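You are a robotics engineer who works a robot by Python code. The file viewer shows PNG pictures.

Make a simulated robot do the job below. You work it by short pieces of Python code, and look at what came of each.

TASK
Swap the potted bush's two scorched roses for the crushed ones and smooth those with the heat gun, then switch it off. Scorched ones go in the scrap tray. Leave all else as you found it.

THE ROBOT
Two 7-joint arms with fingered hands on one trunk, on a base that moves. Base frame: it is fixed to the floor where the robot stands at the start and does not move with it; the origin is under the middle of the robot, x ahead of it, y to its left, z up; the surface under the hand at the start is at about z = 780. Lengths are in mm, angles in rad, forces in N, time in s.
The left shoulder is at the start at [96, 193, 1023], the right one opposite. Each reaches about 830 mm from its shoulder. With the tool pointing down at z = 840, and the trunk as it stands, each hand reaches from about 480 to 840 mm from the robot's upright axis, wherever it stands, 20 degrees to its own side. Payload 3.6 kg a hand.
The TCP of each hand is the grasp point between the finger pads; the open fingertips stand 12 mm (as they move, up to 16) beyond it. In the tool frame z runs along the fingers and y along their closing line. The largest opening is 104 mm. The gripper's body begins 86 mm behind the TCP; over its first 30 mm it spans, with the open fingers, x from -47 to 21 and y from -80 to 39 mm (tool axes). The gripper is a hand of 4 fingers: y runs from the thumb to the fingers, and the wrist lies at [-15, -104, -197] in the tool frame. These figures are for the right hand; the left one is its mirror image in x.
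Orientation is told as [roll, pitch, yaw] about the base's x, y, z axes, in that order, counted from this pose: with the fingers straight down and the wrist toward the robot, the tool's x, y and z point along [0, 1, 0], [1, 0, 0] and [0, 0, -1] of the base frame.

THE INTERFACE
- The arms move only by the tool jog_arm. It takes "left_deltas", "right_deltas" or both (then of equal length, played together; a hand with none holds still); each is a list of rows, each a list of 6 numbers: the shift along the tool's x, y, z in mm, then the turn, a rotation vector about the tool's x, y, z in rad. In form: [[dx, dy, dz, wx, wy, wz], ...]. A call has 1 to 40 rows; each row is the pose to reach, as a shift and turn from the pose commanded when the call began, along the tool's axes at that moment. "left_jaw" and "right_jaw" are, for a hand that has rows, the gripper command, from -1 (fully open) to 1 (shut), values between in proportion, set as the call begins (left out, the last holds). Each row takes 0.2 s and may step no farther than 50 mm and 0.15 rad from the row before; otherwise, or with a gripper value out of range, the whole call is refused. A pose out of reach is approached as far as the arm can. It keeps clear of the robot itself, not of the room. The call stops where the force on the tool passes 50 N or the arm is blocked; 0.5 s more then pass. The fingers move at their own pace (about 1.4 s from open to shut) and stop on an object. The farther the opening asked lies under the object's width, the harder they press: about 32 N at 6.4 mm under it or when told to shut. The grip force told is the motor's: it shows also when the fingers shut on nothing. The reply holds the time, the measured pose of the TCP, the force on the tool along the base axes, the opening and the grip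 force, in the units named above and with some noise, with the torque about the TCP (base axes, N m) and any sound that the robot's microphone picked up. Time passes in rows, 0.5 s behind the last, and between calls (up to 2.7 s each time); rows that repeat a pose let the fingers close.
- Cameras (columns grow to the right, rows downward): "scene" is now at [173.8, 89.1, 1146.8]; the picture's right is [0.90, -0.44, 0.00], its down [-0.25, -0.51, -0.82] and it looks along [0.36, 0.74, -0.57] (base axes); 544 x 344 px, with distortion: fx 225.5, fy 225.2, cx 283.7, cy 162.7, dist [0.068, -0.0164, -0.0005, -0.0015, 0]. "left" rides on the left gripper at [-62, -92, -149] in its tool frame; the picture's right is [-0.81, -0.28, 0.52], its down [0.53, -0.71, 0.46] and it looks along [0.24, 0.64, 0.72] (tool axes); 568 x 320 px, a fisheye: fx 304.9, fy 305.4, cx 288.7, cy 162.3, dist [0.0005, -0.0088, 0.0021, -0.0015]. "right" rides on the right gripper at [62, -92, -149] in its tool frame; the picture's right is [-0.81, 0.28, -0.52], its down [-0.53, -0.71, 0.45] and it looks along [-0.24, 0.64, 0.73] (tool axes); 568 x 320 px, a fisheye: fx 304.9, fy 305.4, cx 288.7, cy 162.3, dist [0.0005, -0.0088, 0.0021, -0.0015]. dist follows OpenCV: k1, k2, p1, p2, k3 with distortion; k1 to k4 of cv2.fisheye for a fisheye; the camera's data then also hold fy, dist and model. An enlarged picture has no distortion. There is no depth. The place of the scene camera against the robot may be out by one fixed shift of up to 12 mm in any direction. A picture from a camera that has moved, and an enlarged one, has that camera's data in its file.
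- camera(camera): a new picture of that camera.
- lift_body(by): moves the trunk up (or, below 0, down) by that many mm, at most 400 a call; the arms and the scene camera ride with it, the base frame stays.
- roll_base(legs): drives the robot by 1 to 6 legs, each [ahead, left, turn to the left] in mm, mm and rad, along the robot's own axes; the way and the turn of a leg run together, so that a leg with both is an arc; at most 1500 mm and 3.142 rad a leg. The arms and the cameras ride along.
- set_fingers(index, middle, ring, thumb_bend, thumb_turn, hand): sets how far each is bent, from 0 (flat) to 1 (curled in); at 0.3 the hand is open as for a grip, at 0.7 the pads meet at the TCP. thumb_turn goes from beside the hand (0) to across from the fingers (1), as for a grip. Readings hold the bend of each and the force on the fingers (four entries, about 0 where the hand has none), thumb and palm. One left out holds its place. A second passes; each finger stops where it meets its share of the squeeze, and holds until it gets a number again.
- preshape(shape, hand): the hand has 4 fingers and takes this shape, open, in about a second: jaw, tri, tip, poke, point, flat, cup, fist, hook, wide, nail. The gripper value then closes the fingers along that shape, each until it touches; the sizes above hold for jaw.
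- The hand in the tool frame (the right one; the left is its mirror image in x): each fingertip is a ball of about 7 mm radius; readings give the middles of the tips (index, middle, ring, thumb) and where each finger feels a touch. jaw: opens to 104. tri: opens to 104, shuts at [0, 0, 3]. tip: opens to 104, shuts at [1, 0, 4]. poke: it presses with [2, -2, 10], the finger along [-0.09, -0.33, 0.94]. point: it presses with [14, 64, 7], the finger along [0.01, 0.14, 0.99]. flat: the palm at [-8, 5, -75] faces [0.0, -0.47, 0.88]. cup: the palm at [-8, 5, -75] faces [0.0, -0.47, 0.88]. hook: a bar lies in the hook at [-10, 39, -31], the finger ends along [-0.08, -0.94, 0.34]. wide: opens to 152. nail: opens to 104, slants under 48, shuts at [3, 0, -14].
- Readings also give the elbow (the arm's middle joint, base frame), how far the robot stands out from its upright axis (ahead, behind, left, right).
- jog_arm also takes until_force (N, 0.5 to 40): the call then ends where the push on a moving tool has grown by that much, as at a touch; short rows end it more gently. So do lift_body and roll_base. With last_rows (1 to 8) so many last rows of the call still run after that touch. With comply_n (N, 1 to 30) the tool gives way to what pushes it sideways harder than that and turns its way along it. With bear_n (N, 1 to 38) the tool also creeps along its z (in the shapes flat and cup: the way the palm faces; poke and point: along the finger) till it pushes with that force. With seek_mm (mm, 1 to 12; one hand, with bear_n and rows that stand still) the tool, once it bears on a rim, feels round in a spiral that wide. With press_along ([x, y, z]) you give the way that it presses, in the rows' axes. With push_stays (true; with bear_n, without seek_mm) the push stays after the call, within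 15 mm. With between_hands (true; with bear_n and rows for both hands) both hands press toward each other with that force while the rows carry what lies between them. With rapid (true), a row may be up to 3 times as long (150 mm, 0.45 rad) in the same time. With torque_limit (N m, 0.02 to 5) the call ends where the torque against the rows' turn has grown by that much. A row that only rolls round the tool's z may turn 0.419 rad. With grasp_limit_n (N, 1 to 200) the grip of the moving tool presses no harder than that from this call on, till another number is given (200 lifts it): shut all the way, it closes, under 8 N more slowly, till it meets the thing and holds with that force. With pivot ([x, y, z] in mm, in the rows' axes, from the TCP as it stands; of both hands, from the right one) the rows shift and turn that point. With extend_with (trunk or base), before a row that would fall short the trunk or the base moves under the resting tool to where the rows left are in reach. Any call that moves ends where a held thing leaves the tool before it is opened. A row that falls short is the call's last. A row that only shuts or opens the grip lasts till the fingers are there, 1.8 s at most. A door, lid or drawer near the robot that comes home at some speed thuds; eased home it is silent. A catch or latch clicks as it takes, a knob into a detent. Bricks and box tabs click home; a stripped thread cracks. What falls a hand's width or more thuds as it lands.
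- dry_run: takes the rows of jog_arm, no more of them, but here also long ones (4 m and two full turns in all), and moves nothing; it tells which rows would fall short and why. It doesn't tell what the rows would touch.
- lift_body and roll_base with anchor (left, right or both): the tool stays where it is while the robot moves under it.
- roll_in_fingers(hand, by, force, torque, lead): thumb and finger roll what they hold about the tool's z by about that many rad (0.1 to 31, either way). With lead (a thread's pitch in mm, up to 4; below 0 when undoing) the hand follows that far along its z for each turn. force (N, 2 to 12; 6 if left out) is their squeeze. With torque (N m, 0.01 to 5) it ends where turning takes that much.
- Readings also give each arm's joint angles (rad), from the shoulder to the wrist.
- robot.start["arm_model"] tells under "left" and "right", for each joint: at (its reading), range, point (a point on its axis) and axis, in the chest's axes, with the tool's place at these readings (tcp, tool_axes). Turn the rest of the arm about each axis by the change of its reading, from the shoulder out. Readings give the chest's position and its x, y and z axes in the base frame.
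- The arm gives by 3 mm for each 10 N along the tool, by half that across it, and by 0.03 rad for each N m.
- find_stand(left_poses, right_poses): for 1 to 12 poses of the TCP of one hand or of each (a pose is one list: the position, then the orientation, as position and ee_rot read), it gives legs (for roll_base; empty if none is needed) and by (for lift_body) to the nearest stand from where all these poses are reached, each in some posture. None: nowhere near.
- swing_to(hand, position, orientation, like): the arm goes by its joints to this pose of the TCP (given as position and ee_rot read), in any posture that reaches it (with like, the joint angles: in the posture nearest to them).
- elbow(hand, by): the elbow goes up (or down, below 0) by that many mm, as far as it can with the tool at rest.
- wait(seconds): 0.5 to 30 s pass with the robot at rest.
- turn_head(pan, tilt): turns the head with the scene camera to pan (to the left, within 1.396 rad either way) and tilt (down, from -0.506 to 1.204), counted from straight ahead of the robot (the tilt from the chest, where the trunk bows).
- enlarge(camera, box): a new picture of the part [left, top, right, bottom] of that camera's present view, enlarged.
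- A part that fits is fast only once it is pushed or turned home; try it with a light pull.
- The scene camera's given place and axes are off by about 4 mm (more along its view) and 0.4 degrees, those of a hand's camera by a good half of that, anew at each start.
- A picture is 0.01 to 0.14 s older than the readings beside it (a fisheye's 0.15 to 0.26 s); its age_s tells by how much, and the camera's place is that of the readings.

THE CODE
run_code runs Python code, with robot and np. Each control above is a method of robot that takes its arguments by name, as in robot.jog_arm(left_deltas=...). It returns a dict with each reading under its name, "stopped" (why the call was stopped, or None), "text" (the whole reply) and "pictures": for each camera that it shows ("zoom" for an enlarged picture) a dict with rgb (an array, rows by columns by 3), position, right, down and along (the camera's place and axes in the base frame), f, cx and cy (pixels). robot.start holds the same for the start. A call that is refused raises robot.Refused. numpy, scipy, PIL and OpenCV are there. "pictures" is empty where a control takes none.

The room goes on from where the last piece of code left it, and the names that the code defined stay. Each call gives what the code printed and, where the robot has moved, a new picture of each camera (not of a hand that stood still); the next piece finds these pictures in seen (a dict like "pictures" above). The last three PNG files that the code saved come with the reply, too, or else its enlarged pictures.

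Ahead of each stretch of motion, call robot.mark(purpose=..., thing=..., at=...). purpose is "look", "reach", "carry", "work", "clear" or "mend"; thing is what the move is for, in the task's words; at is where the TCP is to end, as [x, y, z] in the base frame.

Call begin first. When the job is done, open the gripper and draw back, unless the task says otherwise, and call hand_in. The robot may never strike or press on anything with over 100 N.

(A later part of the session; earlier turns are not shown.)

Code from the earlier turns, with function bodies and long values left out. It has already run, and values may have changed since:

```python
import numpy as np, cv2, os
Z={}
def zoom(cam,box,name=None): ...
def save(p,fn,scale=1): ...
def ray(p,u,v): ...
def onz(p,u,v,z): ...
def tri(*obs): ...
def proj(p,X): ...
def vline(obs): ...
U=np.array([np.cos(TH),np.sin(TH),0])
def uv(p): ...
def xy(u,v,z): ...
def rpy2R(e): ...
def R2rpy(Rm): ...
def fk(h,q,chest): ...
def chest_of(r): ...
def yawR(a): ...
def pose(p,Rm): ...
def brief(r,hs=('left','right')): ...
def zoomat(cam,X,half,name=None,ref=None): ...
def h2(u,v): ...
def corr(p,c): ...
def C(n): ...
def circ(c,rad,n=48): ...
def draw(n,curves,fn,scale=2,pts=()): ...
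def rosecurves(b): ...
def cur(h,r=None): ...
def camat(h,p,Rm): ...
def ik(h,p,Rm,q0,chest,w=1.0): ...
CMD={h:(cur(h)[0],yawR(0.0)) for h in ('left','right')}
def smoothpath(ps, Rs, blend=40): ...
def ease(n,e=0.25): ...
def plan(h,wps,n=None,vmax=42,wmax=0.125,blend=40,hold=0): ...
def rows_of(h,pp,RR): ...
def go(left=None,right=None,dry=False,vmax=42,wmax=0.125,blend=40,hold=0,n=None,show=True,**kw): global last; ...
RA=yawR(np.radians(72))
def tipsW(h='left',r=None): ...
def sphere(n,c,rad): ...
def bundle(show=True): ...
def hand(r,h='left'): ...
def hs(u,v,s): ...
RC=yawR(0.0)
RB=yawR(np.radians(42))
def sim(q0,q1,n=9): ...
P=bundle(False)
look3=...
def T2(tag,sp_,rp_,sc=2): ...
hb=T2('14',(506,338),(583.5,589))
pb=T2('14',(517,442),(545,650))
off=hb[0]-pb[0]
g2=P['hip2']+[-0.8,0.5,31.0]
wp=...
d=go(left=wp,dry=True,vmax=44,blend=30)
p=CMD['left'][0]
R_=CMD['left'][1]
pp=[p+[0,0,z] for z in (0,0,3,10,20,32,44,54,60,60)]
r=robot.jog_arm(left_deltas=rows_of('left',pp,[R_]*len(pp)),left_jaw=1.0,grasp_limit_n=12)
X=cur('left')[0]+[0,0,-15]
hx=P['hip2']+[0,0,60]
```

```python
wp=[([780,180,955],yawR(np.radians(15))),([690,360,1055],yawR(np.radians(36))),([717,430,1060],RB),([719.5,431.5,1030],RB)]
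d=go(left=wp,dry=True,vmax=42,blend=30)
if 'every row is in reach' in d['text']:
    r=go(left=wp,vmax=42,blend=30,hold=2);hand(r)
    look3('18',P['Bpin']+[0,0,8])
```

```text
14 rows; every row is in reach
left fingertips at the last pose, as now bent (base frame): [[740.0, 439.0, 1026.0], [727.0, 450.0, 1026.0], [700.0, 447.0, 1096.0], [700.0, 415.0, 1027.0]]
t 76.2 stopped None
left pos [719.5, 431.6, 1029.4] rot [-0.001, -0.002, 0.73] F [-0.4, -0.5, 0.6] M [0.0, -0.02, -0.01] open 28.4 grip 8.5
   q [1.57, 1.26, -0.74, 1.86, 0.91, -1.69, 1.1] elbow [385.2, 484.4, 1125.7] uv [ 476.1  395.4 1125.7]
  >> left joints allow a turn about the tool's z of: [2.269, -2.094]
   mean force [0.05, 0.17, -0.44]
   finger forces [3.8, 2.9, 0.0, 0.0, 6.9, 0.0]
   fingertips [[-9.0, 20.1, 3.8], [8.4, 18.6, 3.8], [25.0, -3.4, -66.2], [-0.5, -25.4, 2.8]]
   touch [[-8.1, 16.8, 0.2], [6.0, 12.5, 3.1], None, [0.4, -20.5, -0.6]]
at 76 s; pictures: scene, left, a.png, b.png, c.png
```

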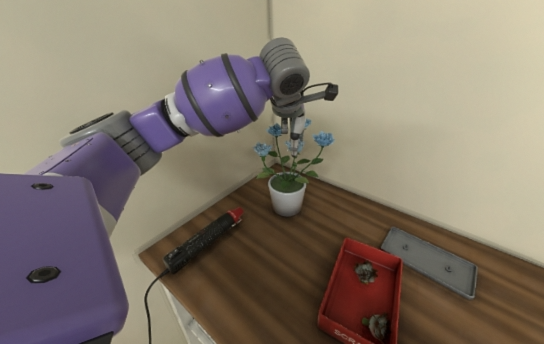

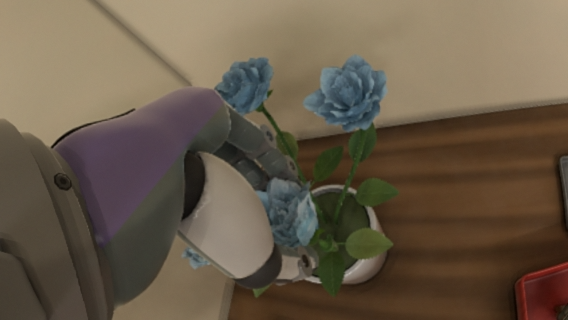

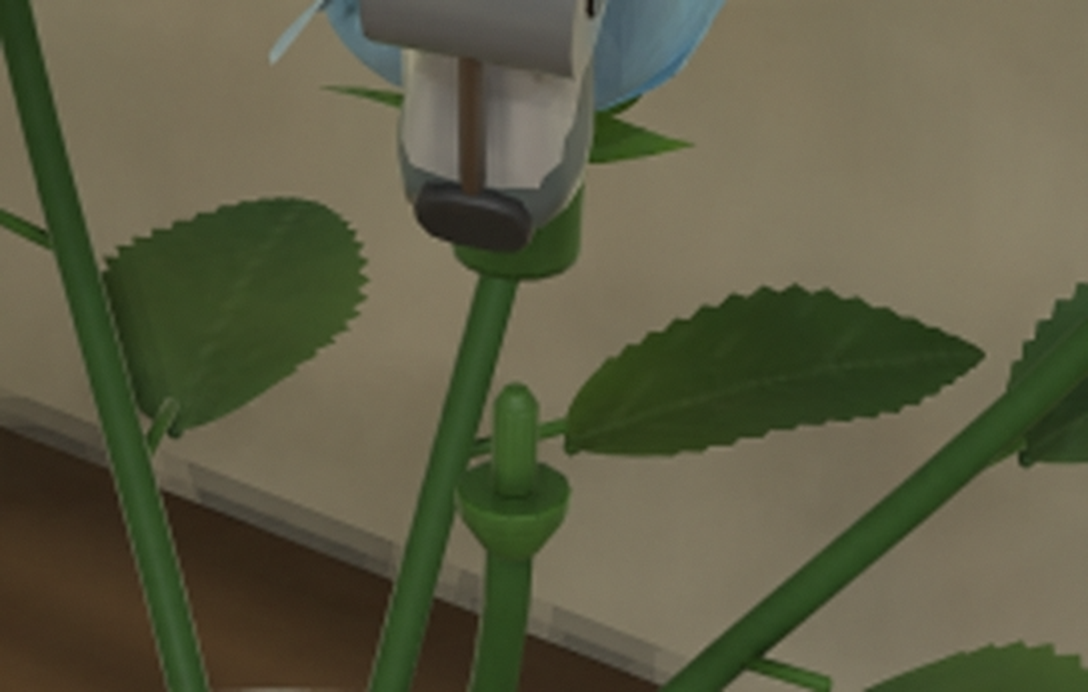

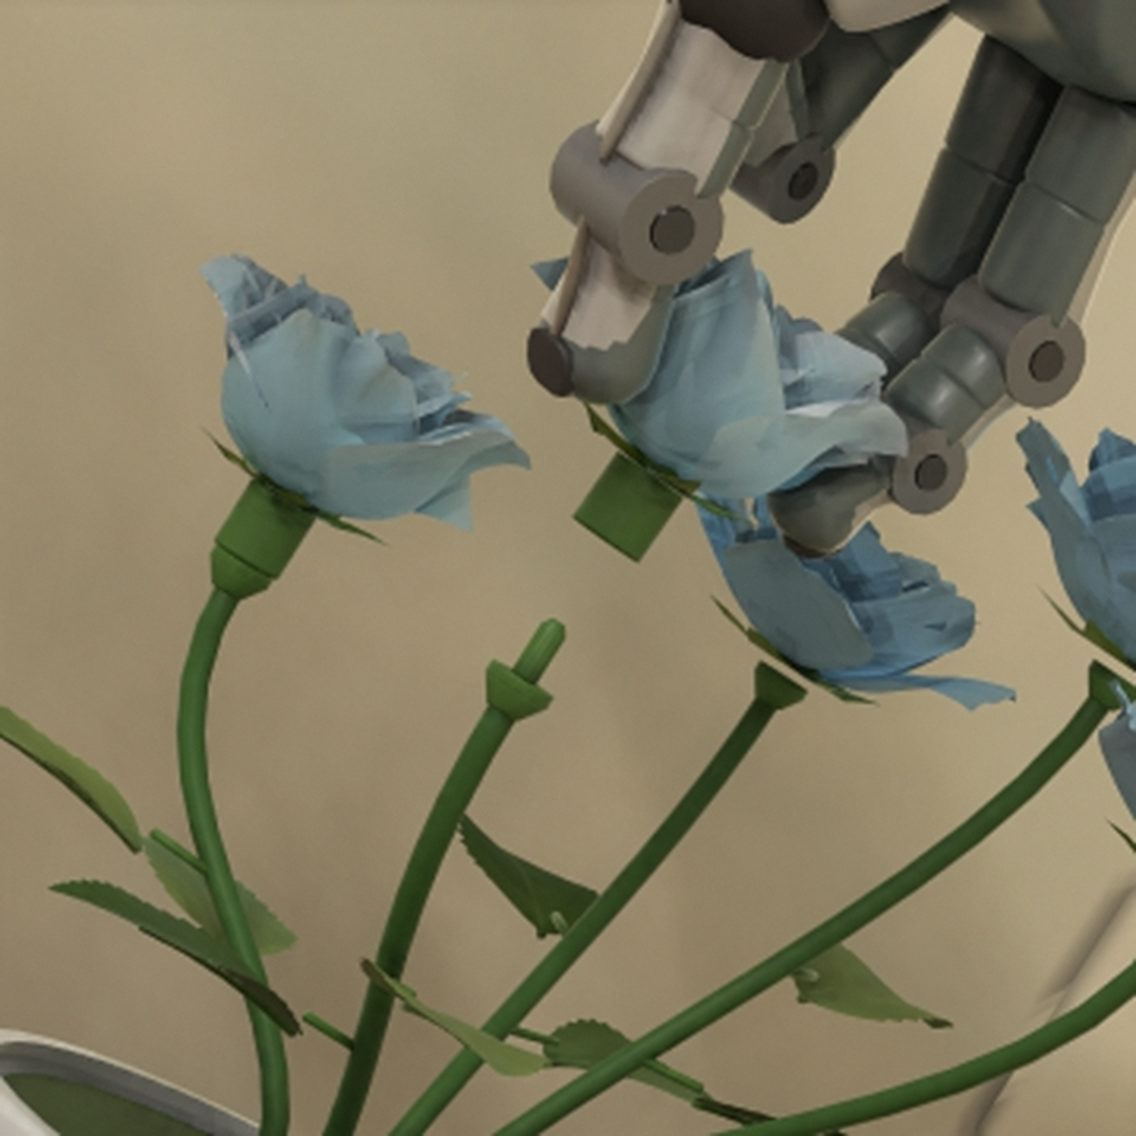

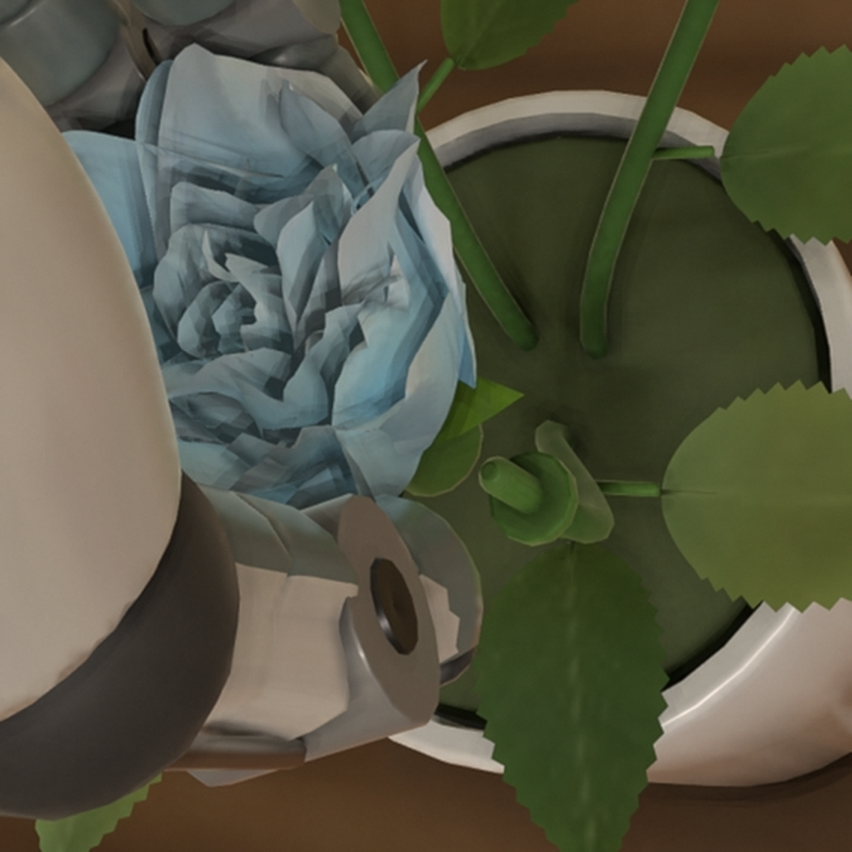

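```python
hb=T2('18',(517.5,252),(605.5,539.5));pb=T2('18',(513,489),(522,678.5));pt=T2('18',(517,387),(557,621))
off=hb[0]-pb[0];print(hb,pb,pt,'offset',off)
draw('l18',[circ(hb[0],5.5),circ(pb[0],5)],'d.png',1.5)
assert np.abs(off[:2]).max()<5 and 18<off[2]<30
p=CMD['left'][0]
r=go(left=[(p+[-off[0],-off[1],-(off[2]-12.3)],None)],n=3,hold=2)
look3('19',P['Bpin']+[0,0,3])
```

```text
(array([ 718.9,  430.9, 1002. ]), [0.1, 0.1]) (array([719.5, 431.3, 977.7]), [0.1, 0.1]) (array([719.4, 431.2, 988. ]), [0.1, 0.1]) offset [-0.6 -0.4 24.3]
t 77.3 stopped None
left pos [720.0, 431.3, 1017.9] rot [-0.001, -0.002, 0.73] F [-0.1, -0.1, -0.7] M [-0.01, -0.02, 0.0] open 28.4 grip 8.3
   q [1.54, 1.26, -0.75, 1.87, 0.9, -1.66, 1.12] elbow [380.7, 485.7, 1120.3] uv [ 472.   397.6 1120.3]
  >> left joints allow a turn about the tool's z of: [2.443, -2.094]
at 77 s; pictures: scene, left, a.png, b.png, c.png
```

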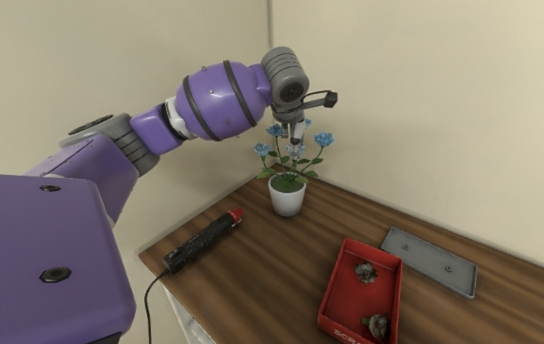

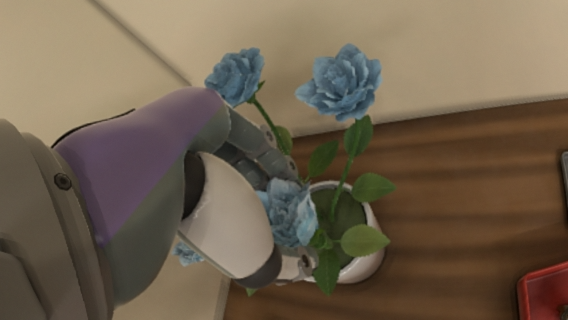

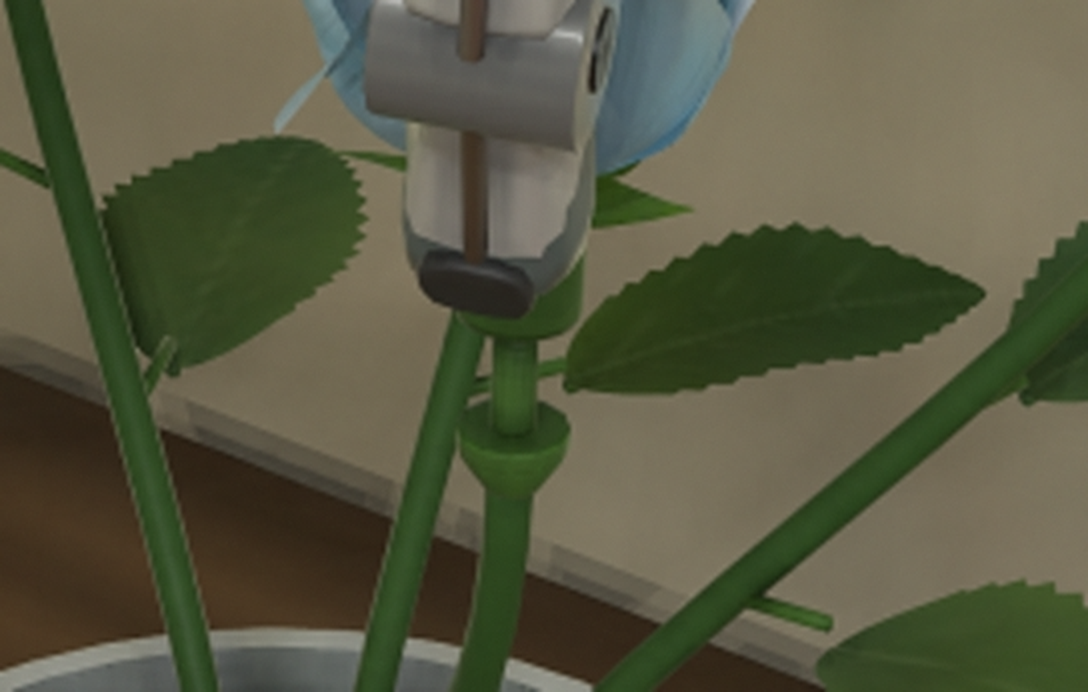

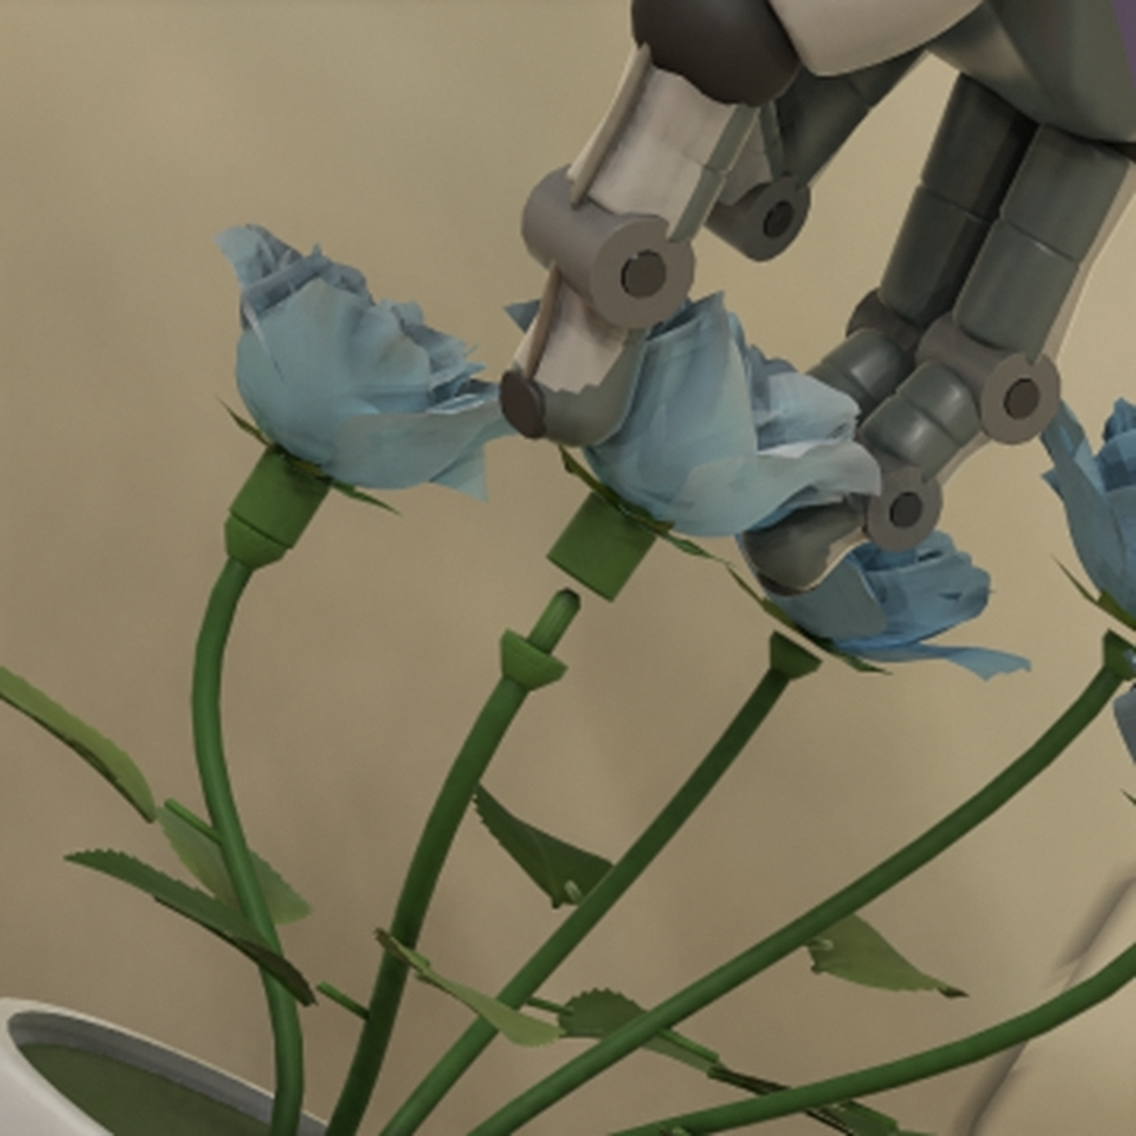

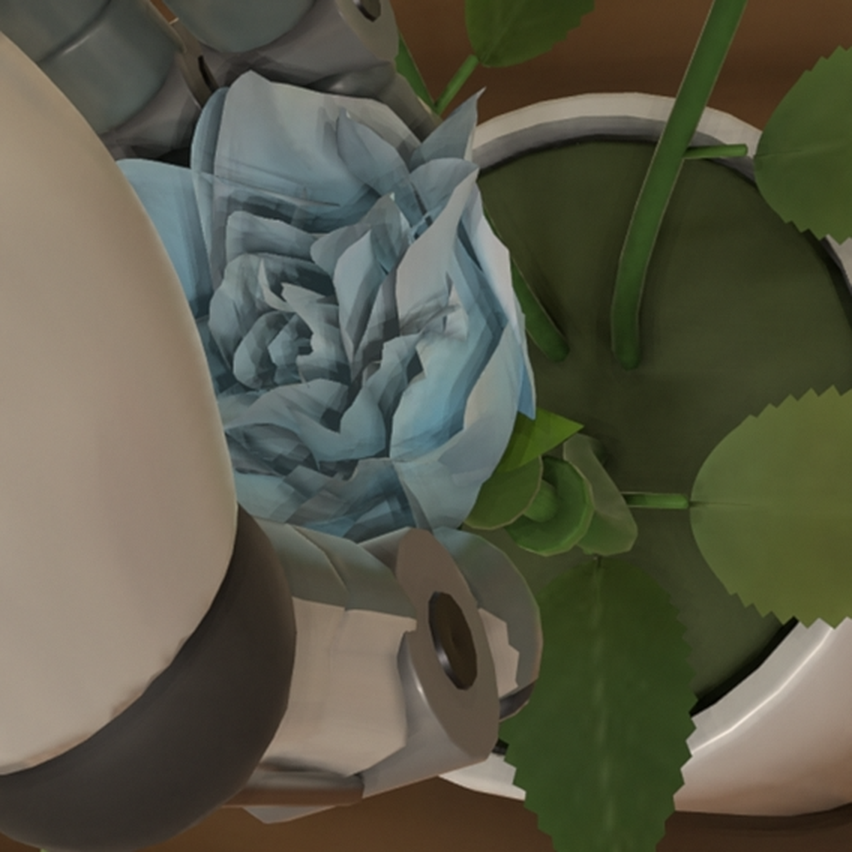

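```python
hb=T2('19',(519,313),(579,578.5));pb=T2('19',(515,430),(537,648));off=hb[0]-pb[0];print(off,hb[1],pb[1])
robot.mark(purpose='work',thing='second crushed rose',at=[720,431,1004])
p=CMD['left'][0]+[-off[0]*0.5,-off[1]*0.5,0];R_=CMD['left'][1]
pp=[p-[0,0,z] for z in (1.5,3,4.5,6,7.5,9,10.5,12,13,14,14,14)]
r=robot.jog_arm(left_deltas=rows_of('left',pp,[R_]*len(pp)),until_force=7);last=r;brief(r,('left',));hand(r)
CMD['left']=(pp[-1] if r['stopped'] is None else cur('left')[0],R_)
look3('20',P['Bpin']+[0,0,0])
```

```text
[-0.3 -0.4 12.2] [0.1, 0.1] [0.1, 0.1]
t 79.9 stopped None
left pos [718.9, 430.4, 1005.4] rot [-0.001, -0.002, 0.73] F [-2.3, -1.3, 2.6] M [-0.04, 0.02, 0.0] open 28.8 grip 11.7
   q [1.5, 1.28, -0.75, 1.87, 0.89, -1.62, 1.14] elbow [377.7, 487.6, 1119.4] uv [ 469.5  400.  1119.4]
  >> left joints allow a turn about the tool's z of: [2.443, -2.269]
  >> heard: snap
   mean force [-1.28, -0.65, 2.64]
   finger forces [4.4, 3.2, 0.0, 0.1, 9.4, 0.0]
   fingertips [[-9.8, 17.6, 4.4], [8.0, 17.0, 2.8], [25.0, -3.4, -66.2], [0.2, -23.7, 1.9]]
   touch [[-8.3, 14.3, 1.0], [5.4, 13.2, 2.8], None, [0.8, -19.7, -0.7]]
at 80 s; pictures: scene, left, a.png, b.png, c.png
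```

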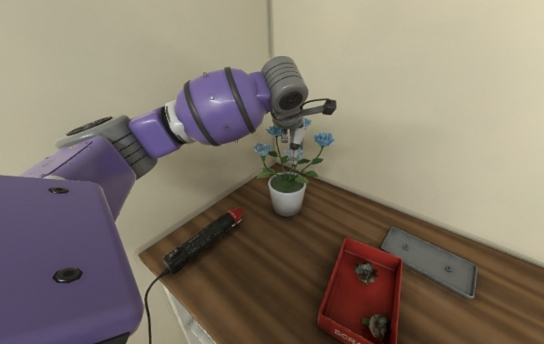

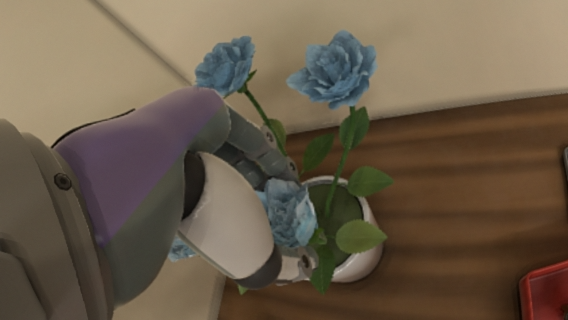

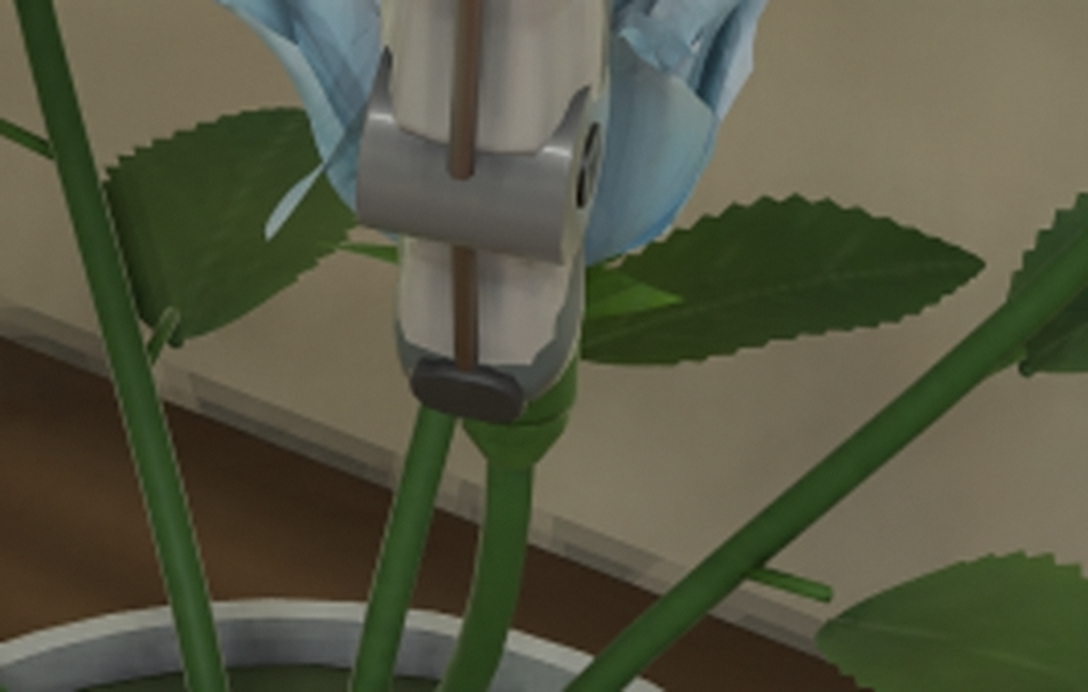

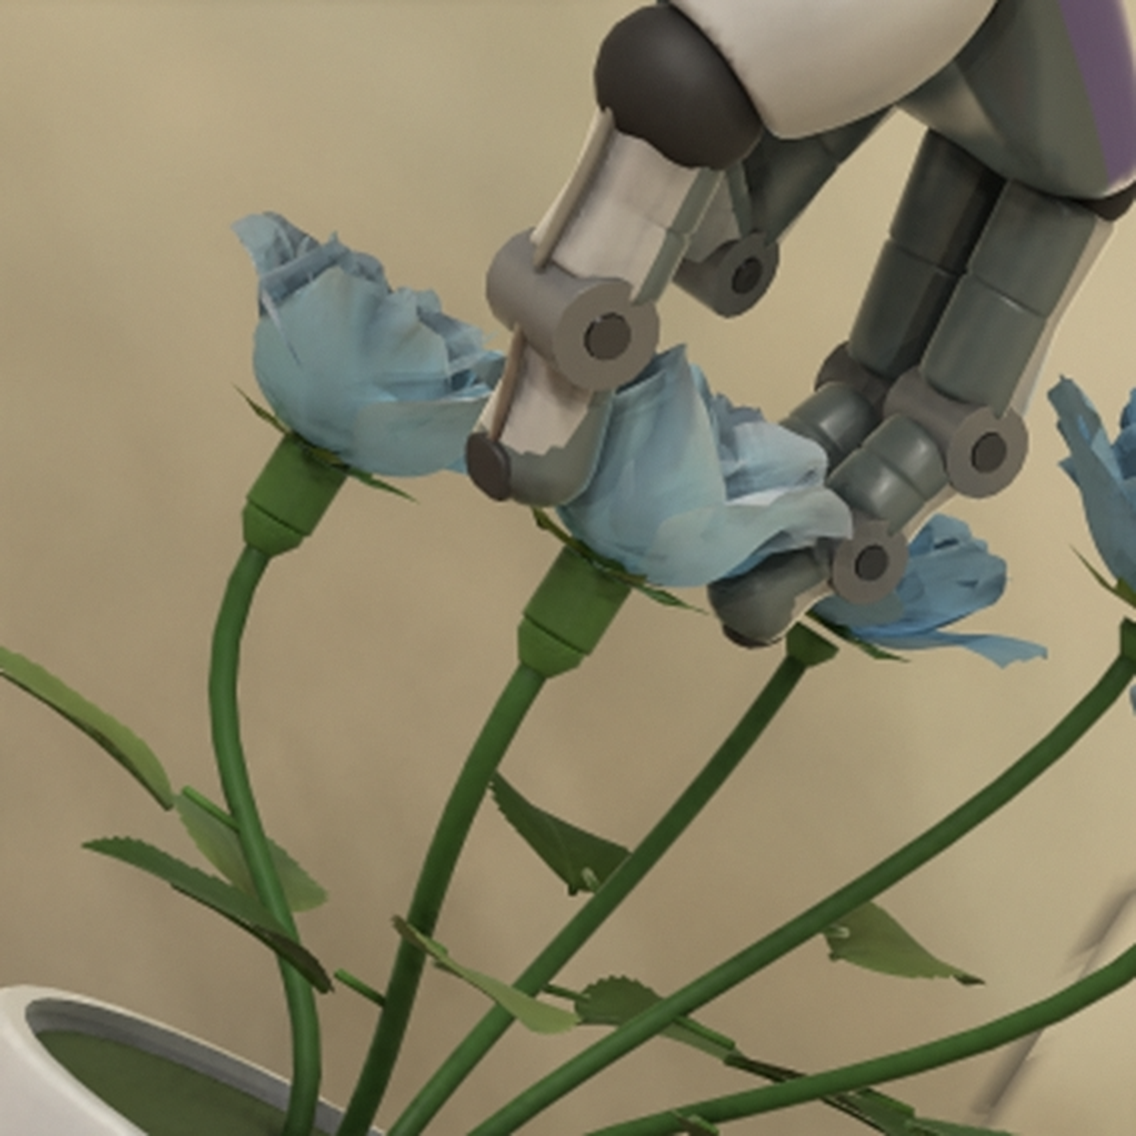

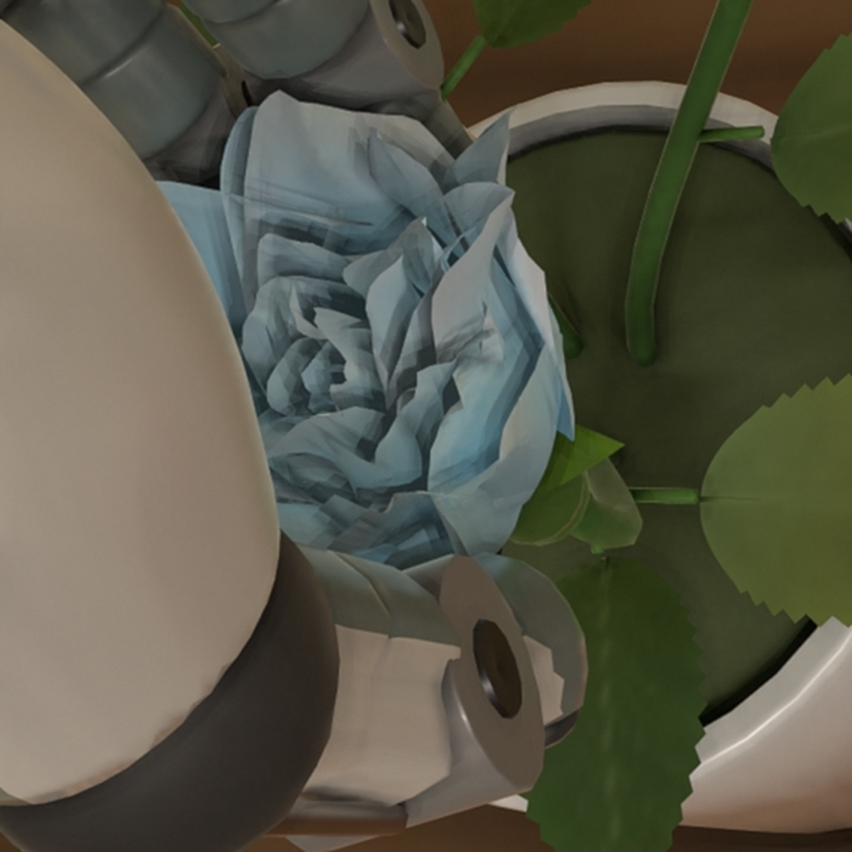

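```python
zoom('scene',[150,195,260,285],'s21_g');zoom('right',[0,55,110,145],'r21_g');zoomat('scene',[407,513,828],22,'s21_sw')
save(Z['s21_g'],'a.png',2);save(Z['r21_g'],'b.png',2);save(Z['s21_sw'],'c.png',2)
print(P['swO'],P['swI'],last['chest position'],last['chest axes'],last['trunk travel left (down, up)'])
```

```text
[401.6 511.5 826.4] [412.8 513.7 829.8] [256.9, -0.3, 1170.4] [[0.8766, 0.0008, -0.4811], [-0.0008, 1.0, 0.0002], [0.4811, 0.0002, 0.8766]] [-391.0, 145.0]
at 80 s; pictures: a.png, b.png, c.png
```

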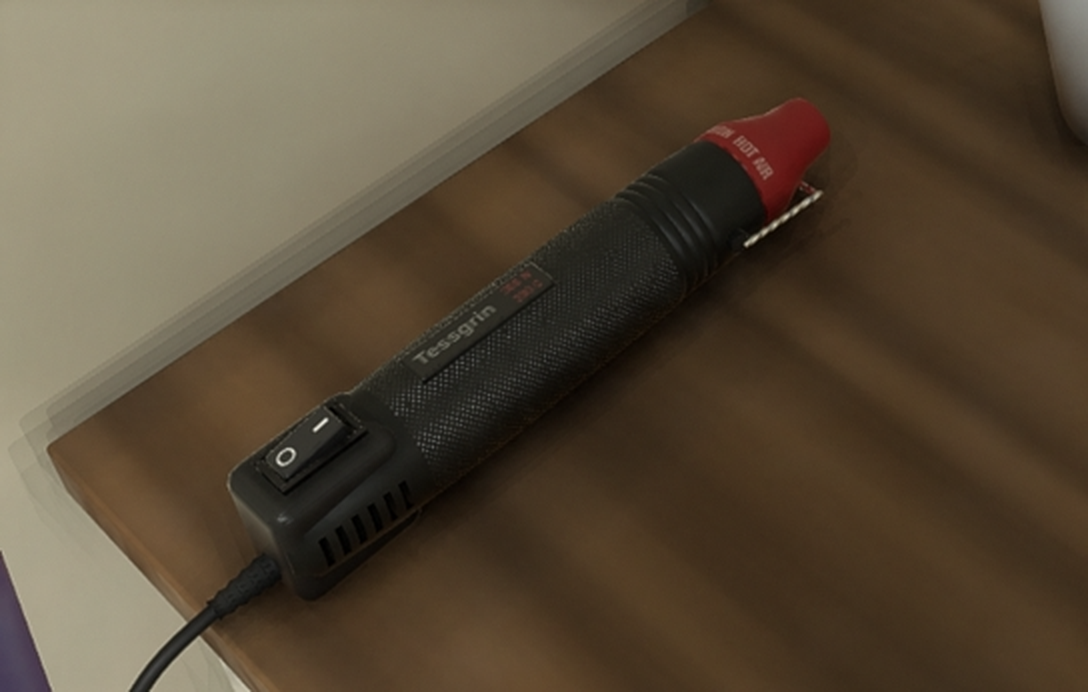

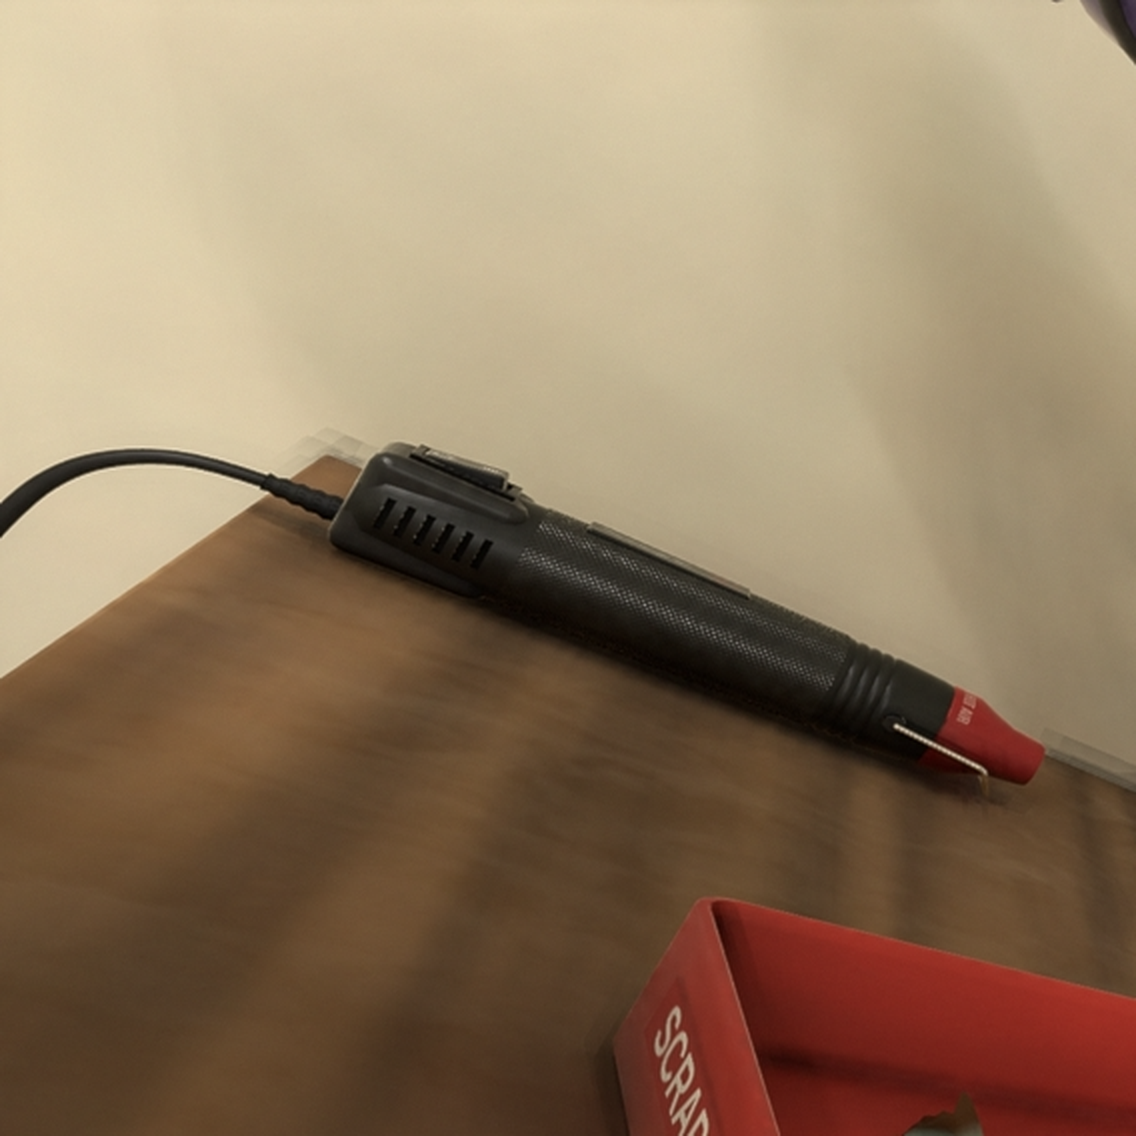

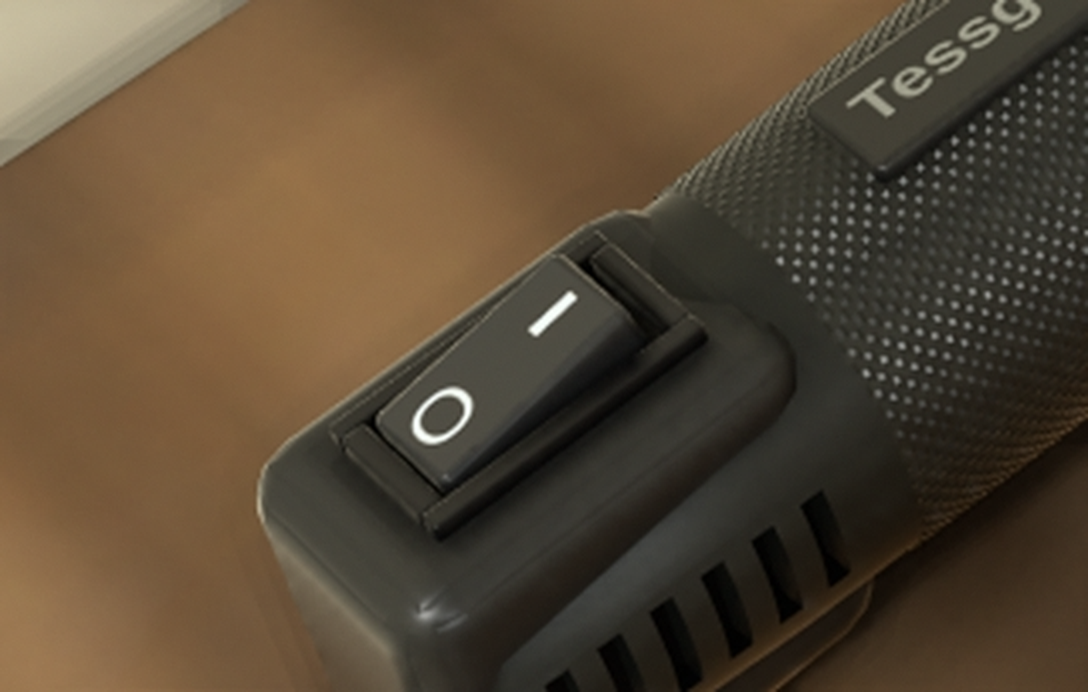

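```python
G={}
def g3(nm,obs):
    G[nm],e=tri(*[(C(n),*px) for n,px in obs]);print(nm,G[nm],'uv',uv(G[nm]),e)
g3('O',[('s21_sw',h2(442,416)),('l_gun',(331,408)),('s_gun',(205,166))])
g3('I',[('s21_sw',h2(553,313)),('l_gun',(309,379)),('s_gun',(217,157))])
g3('labRR',[('s21_g',h2(425,379)),('r21_g',h2(588,529)),('l_gun',(288,309))])
g3('labFR',[('s21_g',h2(554,283)),('r21_g',h2(750,596)),('l_gun',(219,214))])
g3('labFL',[('s21_g',h2(532,263)),('l_gun',(190,238))])
g3('labRL',[('s21_g',h2(403,357)),('l_gun',(258,333))])
g3('noz',[('s21_g',h2(810,122)),('r21_g',h2(1037,765)),('l3_A',h2(685,1048))])
g3('standF',[('s21_g',h2(821,193)),('r21_g',h2(985,773)),('l_gun',(180,68))])
g3('standR',[('s21_g',h2(746,244)),('r21_g',h2(895,726)),('l_gun',(212,110))])
g3('cord',[('s21_g',h2(272,566)),('r21_g',h2(337,508)),('l_gun',(401,472))])
def ring(c,ax,rad):
    ax=ax/np.linalg.norm(ax);a=np.cross(ax,[0,0,1.]);a/=np.linalg.norm(a);b=np.cross(ax,a)
    t_=np.linspace(0,2*np.pi,49);return c+rad*(np.outer(np.cos(t_),a)+np.outer(np.sin(t_),b))
cv=[ring(xy(u,417.5,802),U,21) for u in (530,580,640)]+[ring(xy(712,417.5,802),U,9)]
draw('s21_g',cv,'a.png',2);draw('r21_g',cv,'b.png',2);draw('l_gun',cv,'c.png',1.5)
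```

```text
O [400.6 510.9 827.8] uv [496.7 418.2 827.8] [0.8, 0.2, 0.9]
I [412.3 513.5 830.5] uv [508.6 418.3 830.5] [0.4, 0.1, 0.5]
labRR [443.7 513.6 824.2] uv [539.4 412.  824.2] [1.0, 0.3, 0.9]
labFR [493.6 523.6 825.1] uv [590.3 411.6 825.1] [0.9, 0.8, 0.2]
labFL [491.5 537.9 824.4] uv [591.1 426.  824.4] [0.3, 0.3]
labRL [441.4 526.8 824.8] uv [539.8 425.4 824.8] [0.9, 0.9]
noz [612.4 553.7 802.5] uv [712.7 416.7 802.5] [0.8, 1.7, 1.0]
standF [597.5 524.6 795.7] uv [692.2 391.3 795.7] [0.5, 0.3, 0.2]
standR [560.2 516.5 801.2] uv [654.  391.  801.2] [0.2, 0.3, 0.5]
cord [385.5 507.9 791.1] uv [481.2 418.3 791.1] [0.7, 0.5, 0.4]
at 80 s; pictures: a.png, b.png, c.png
```

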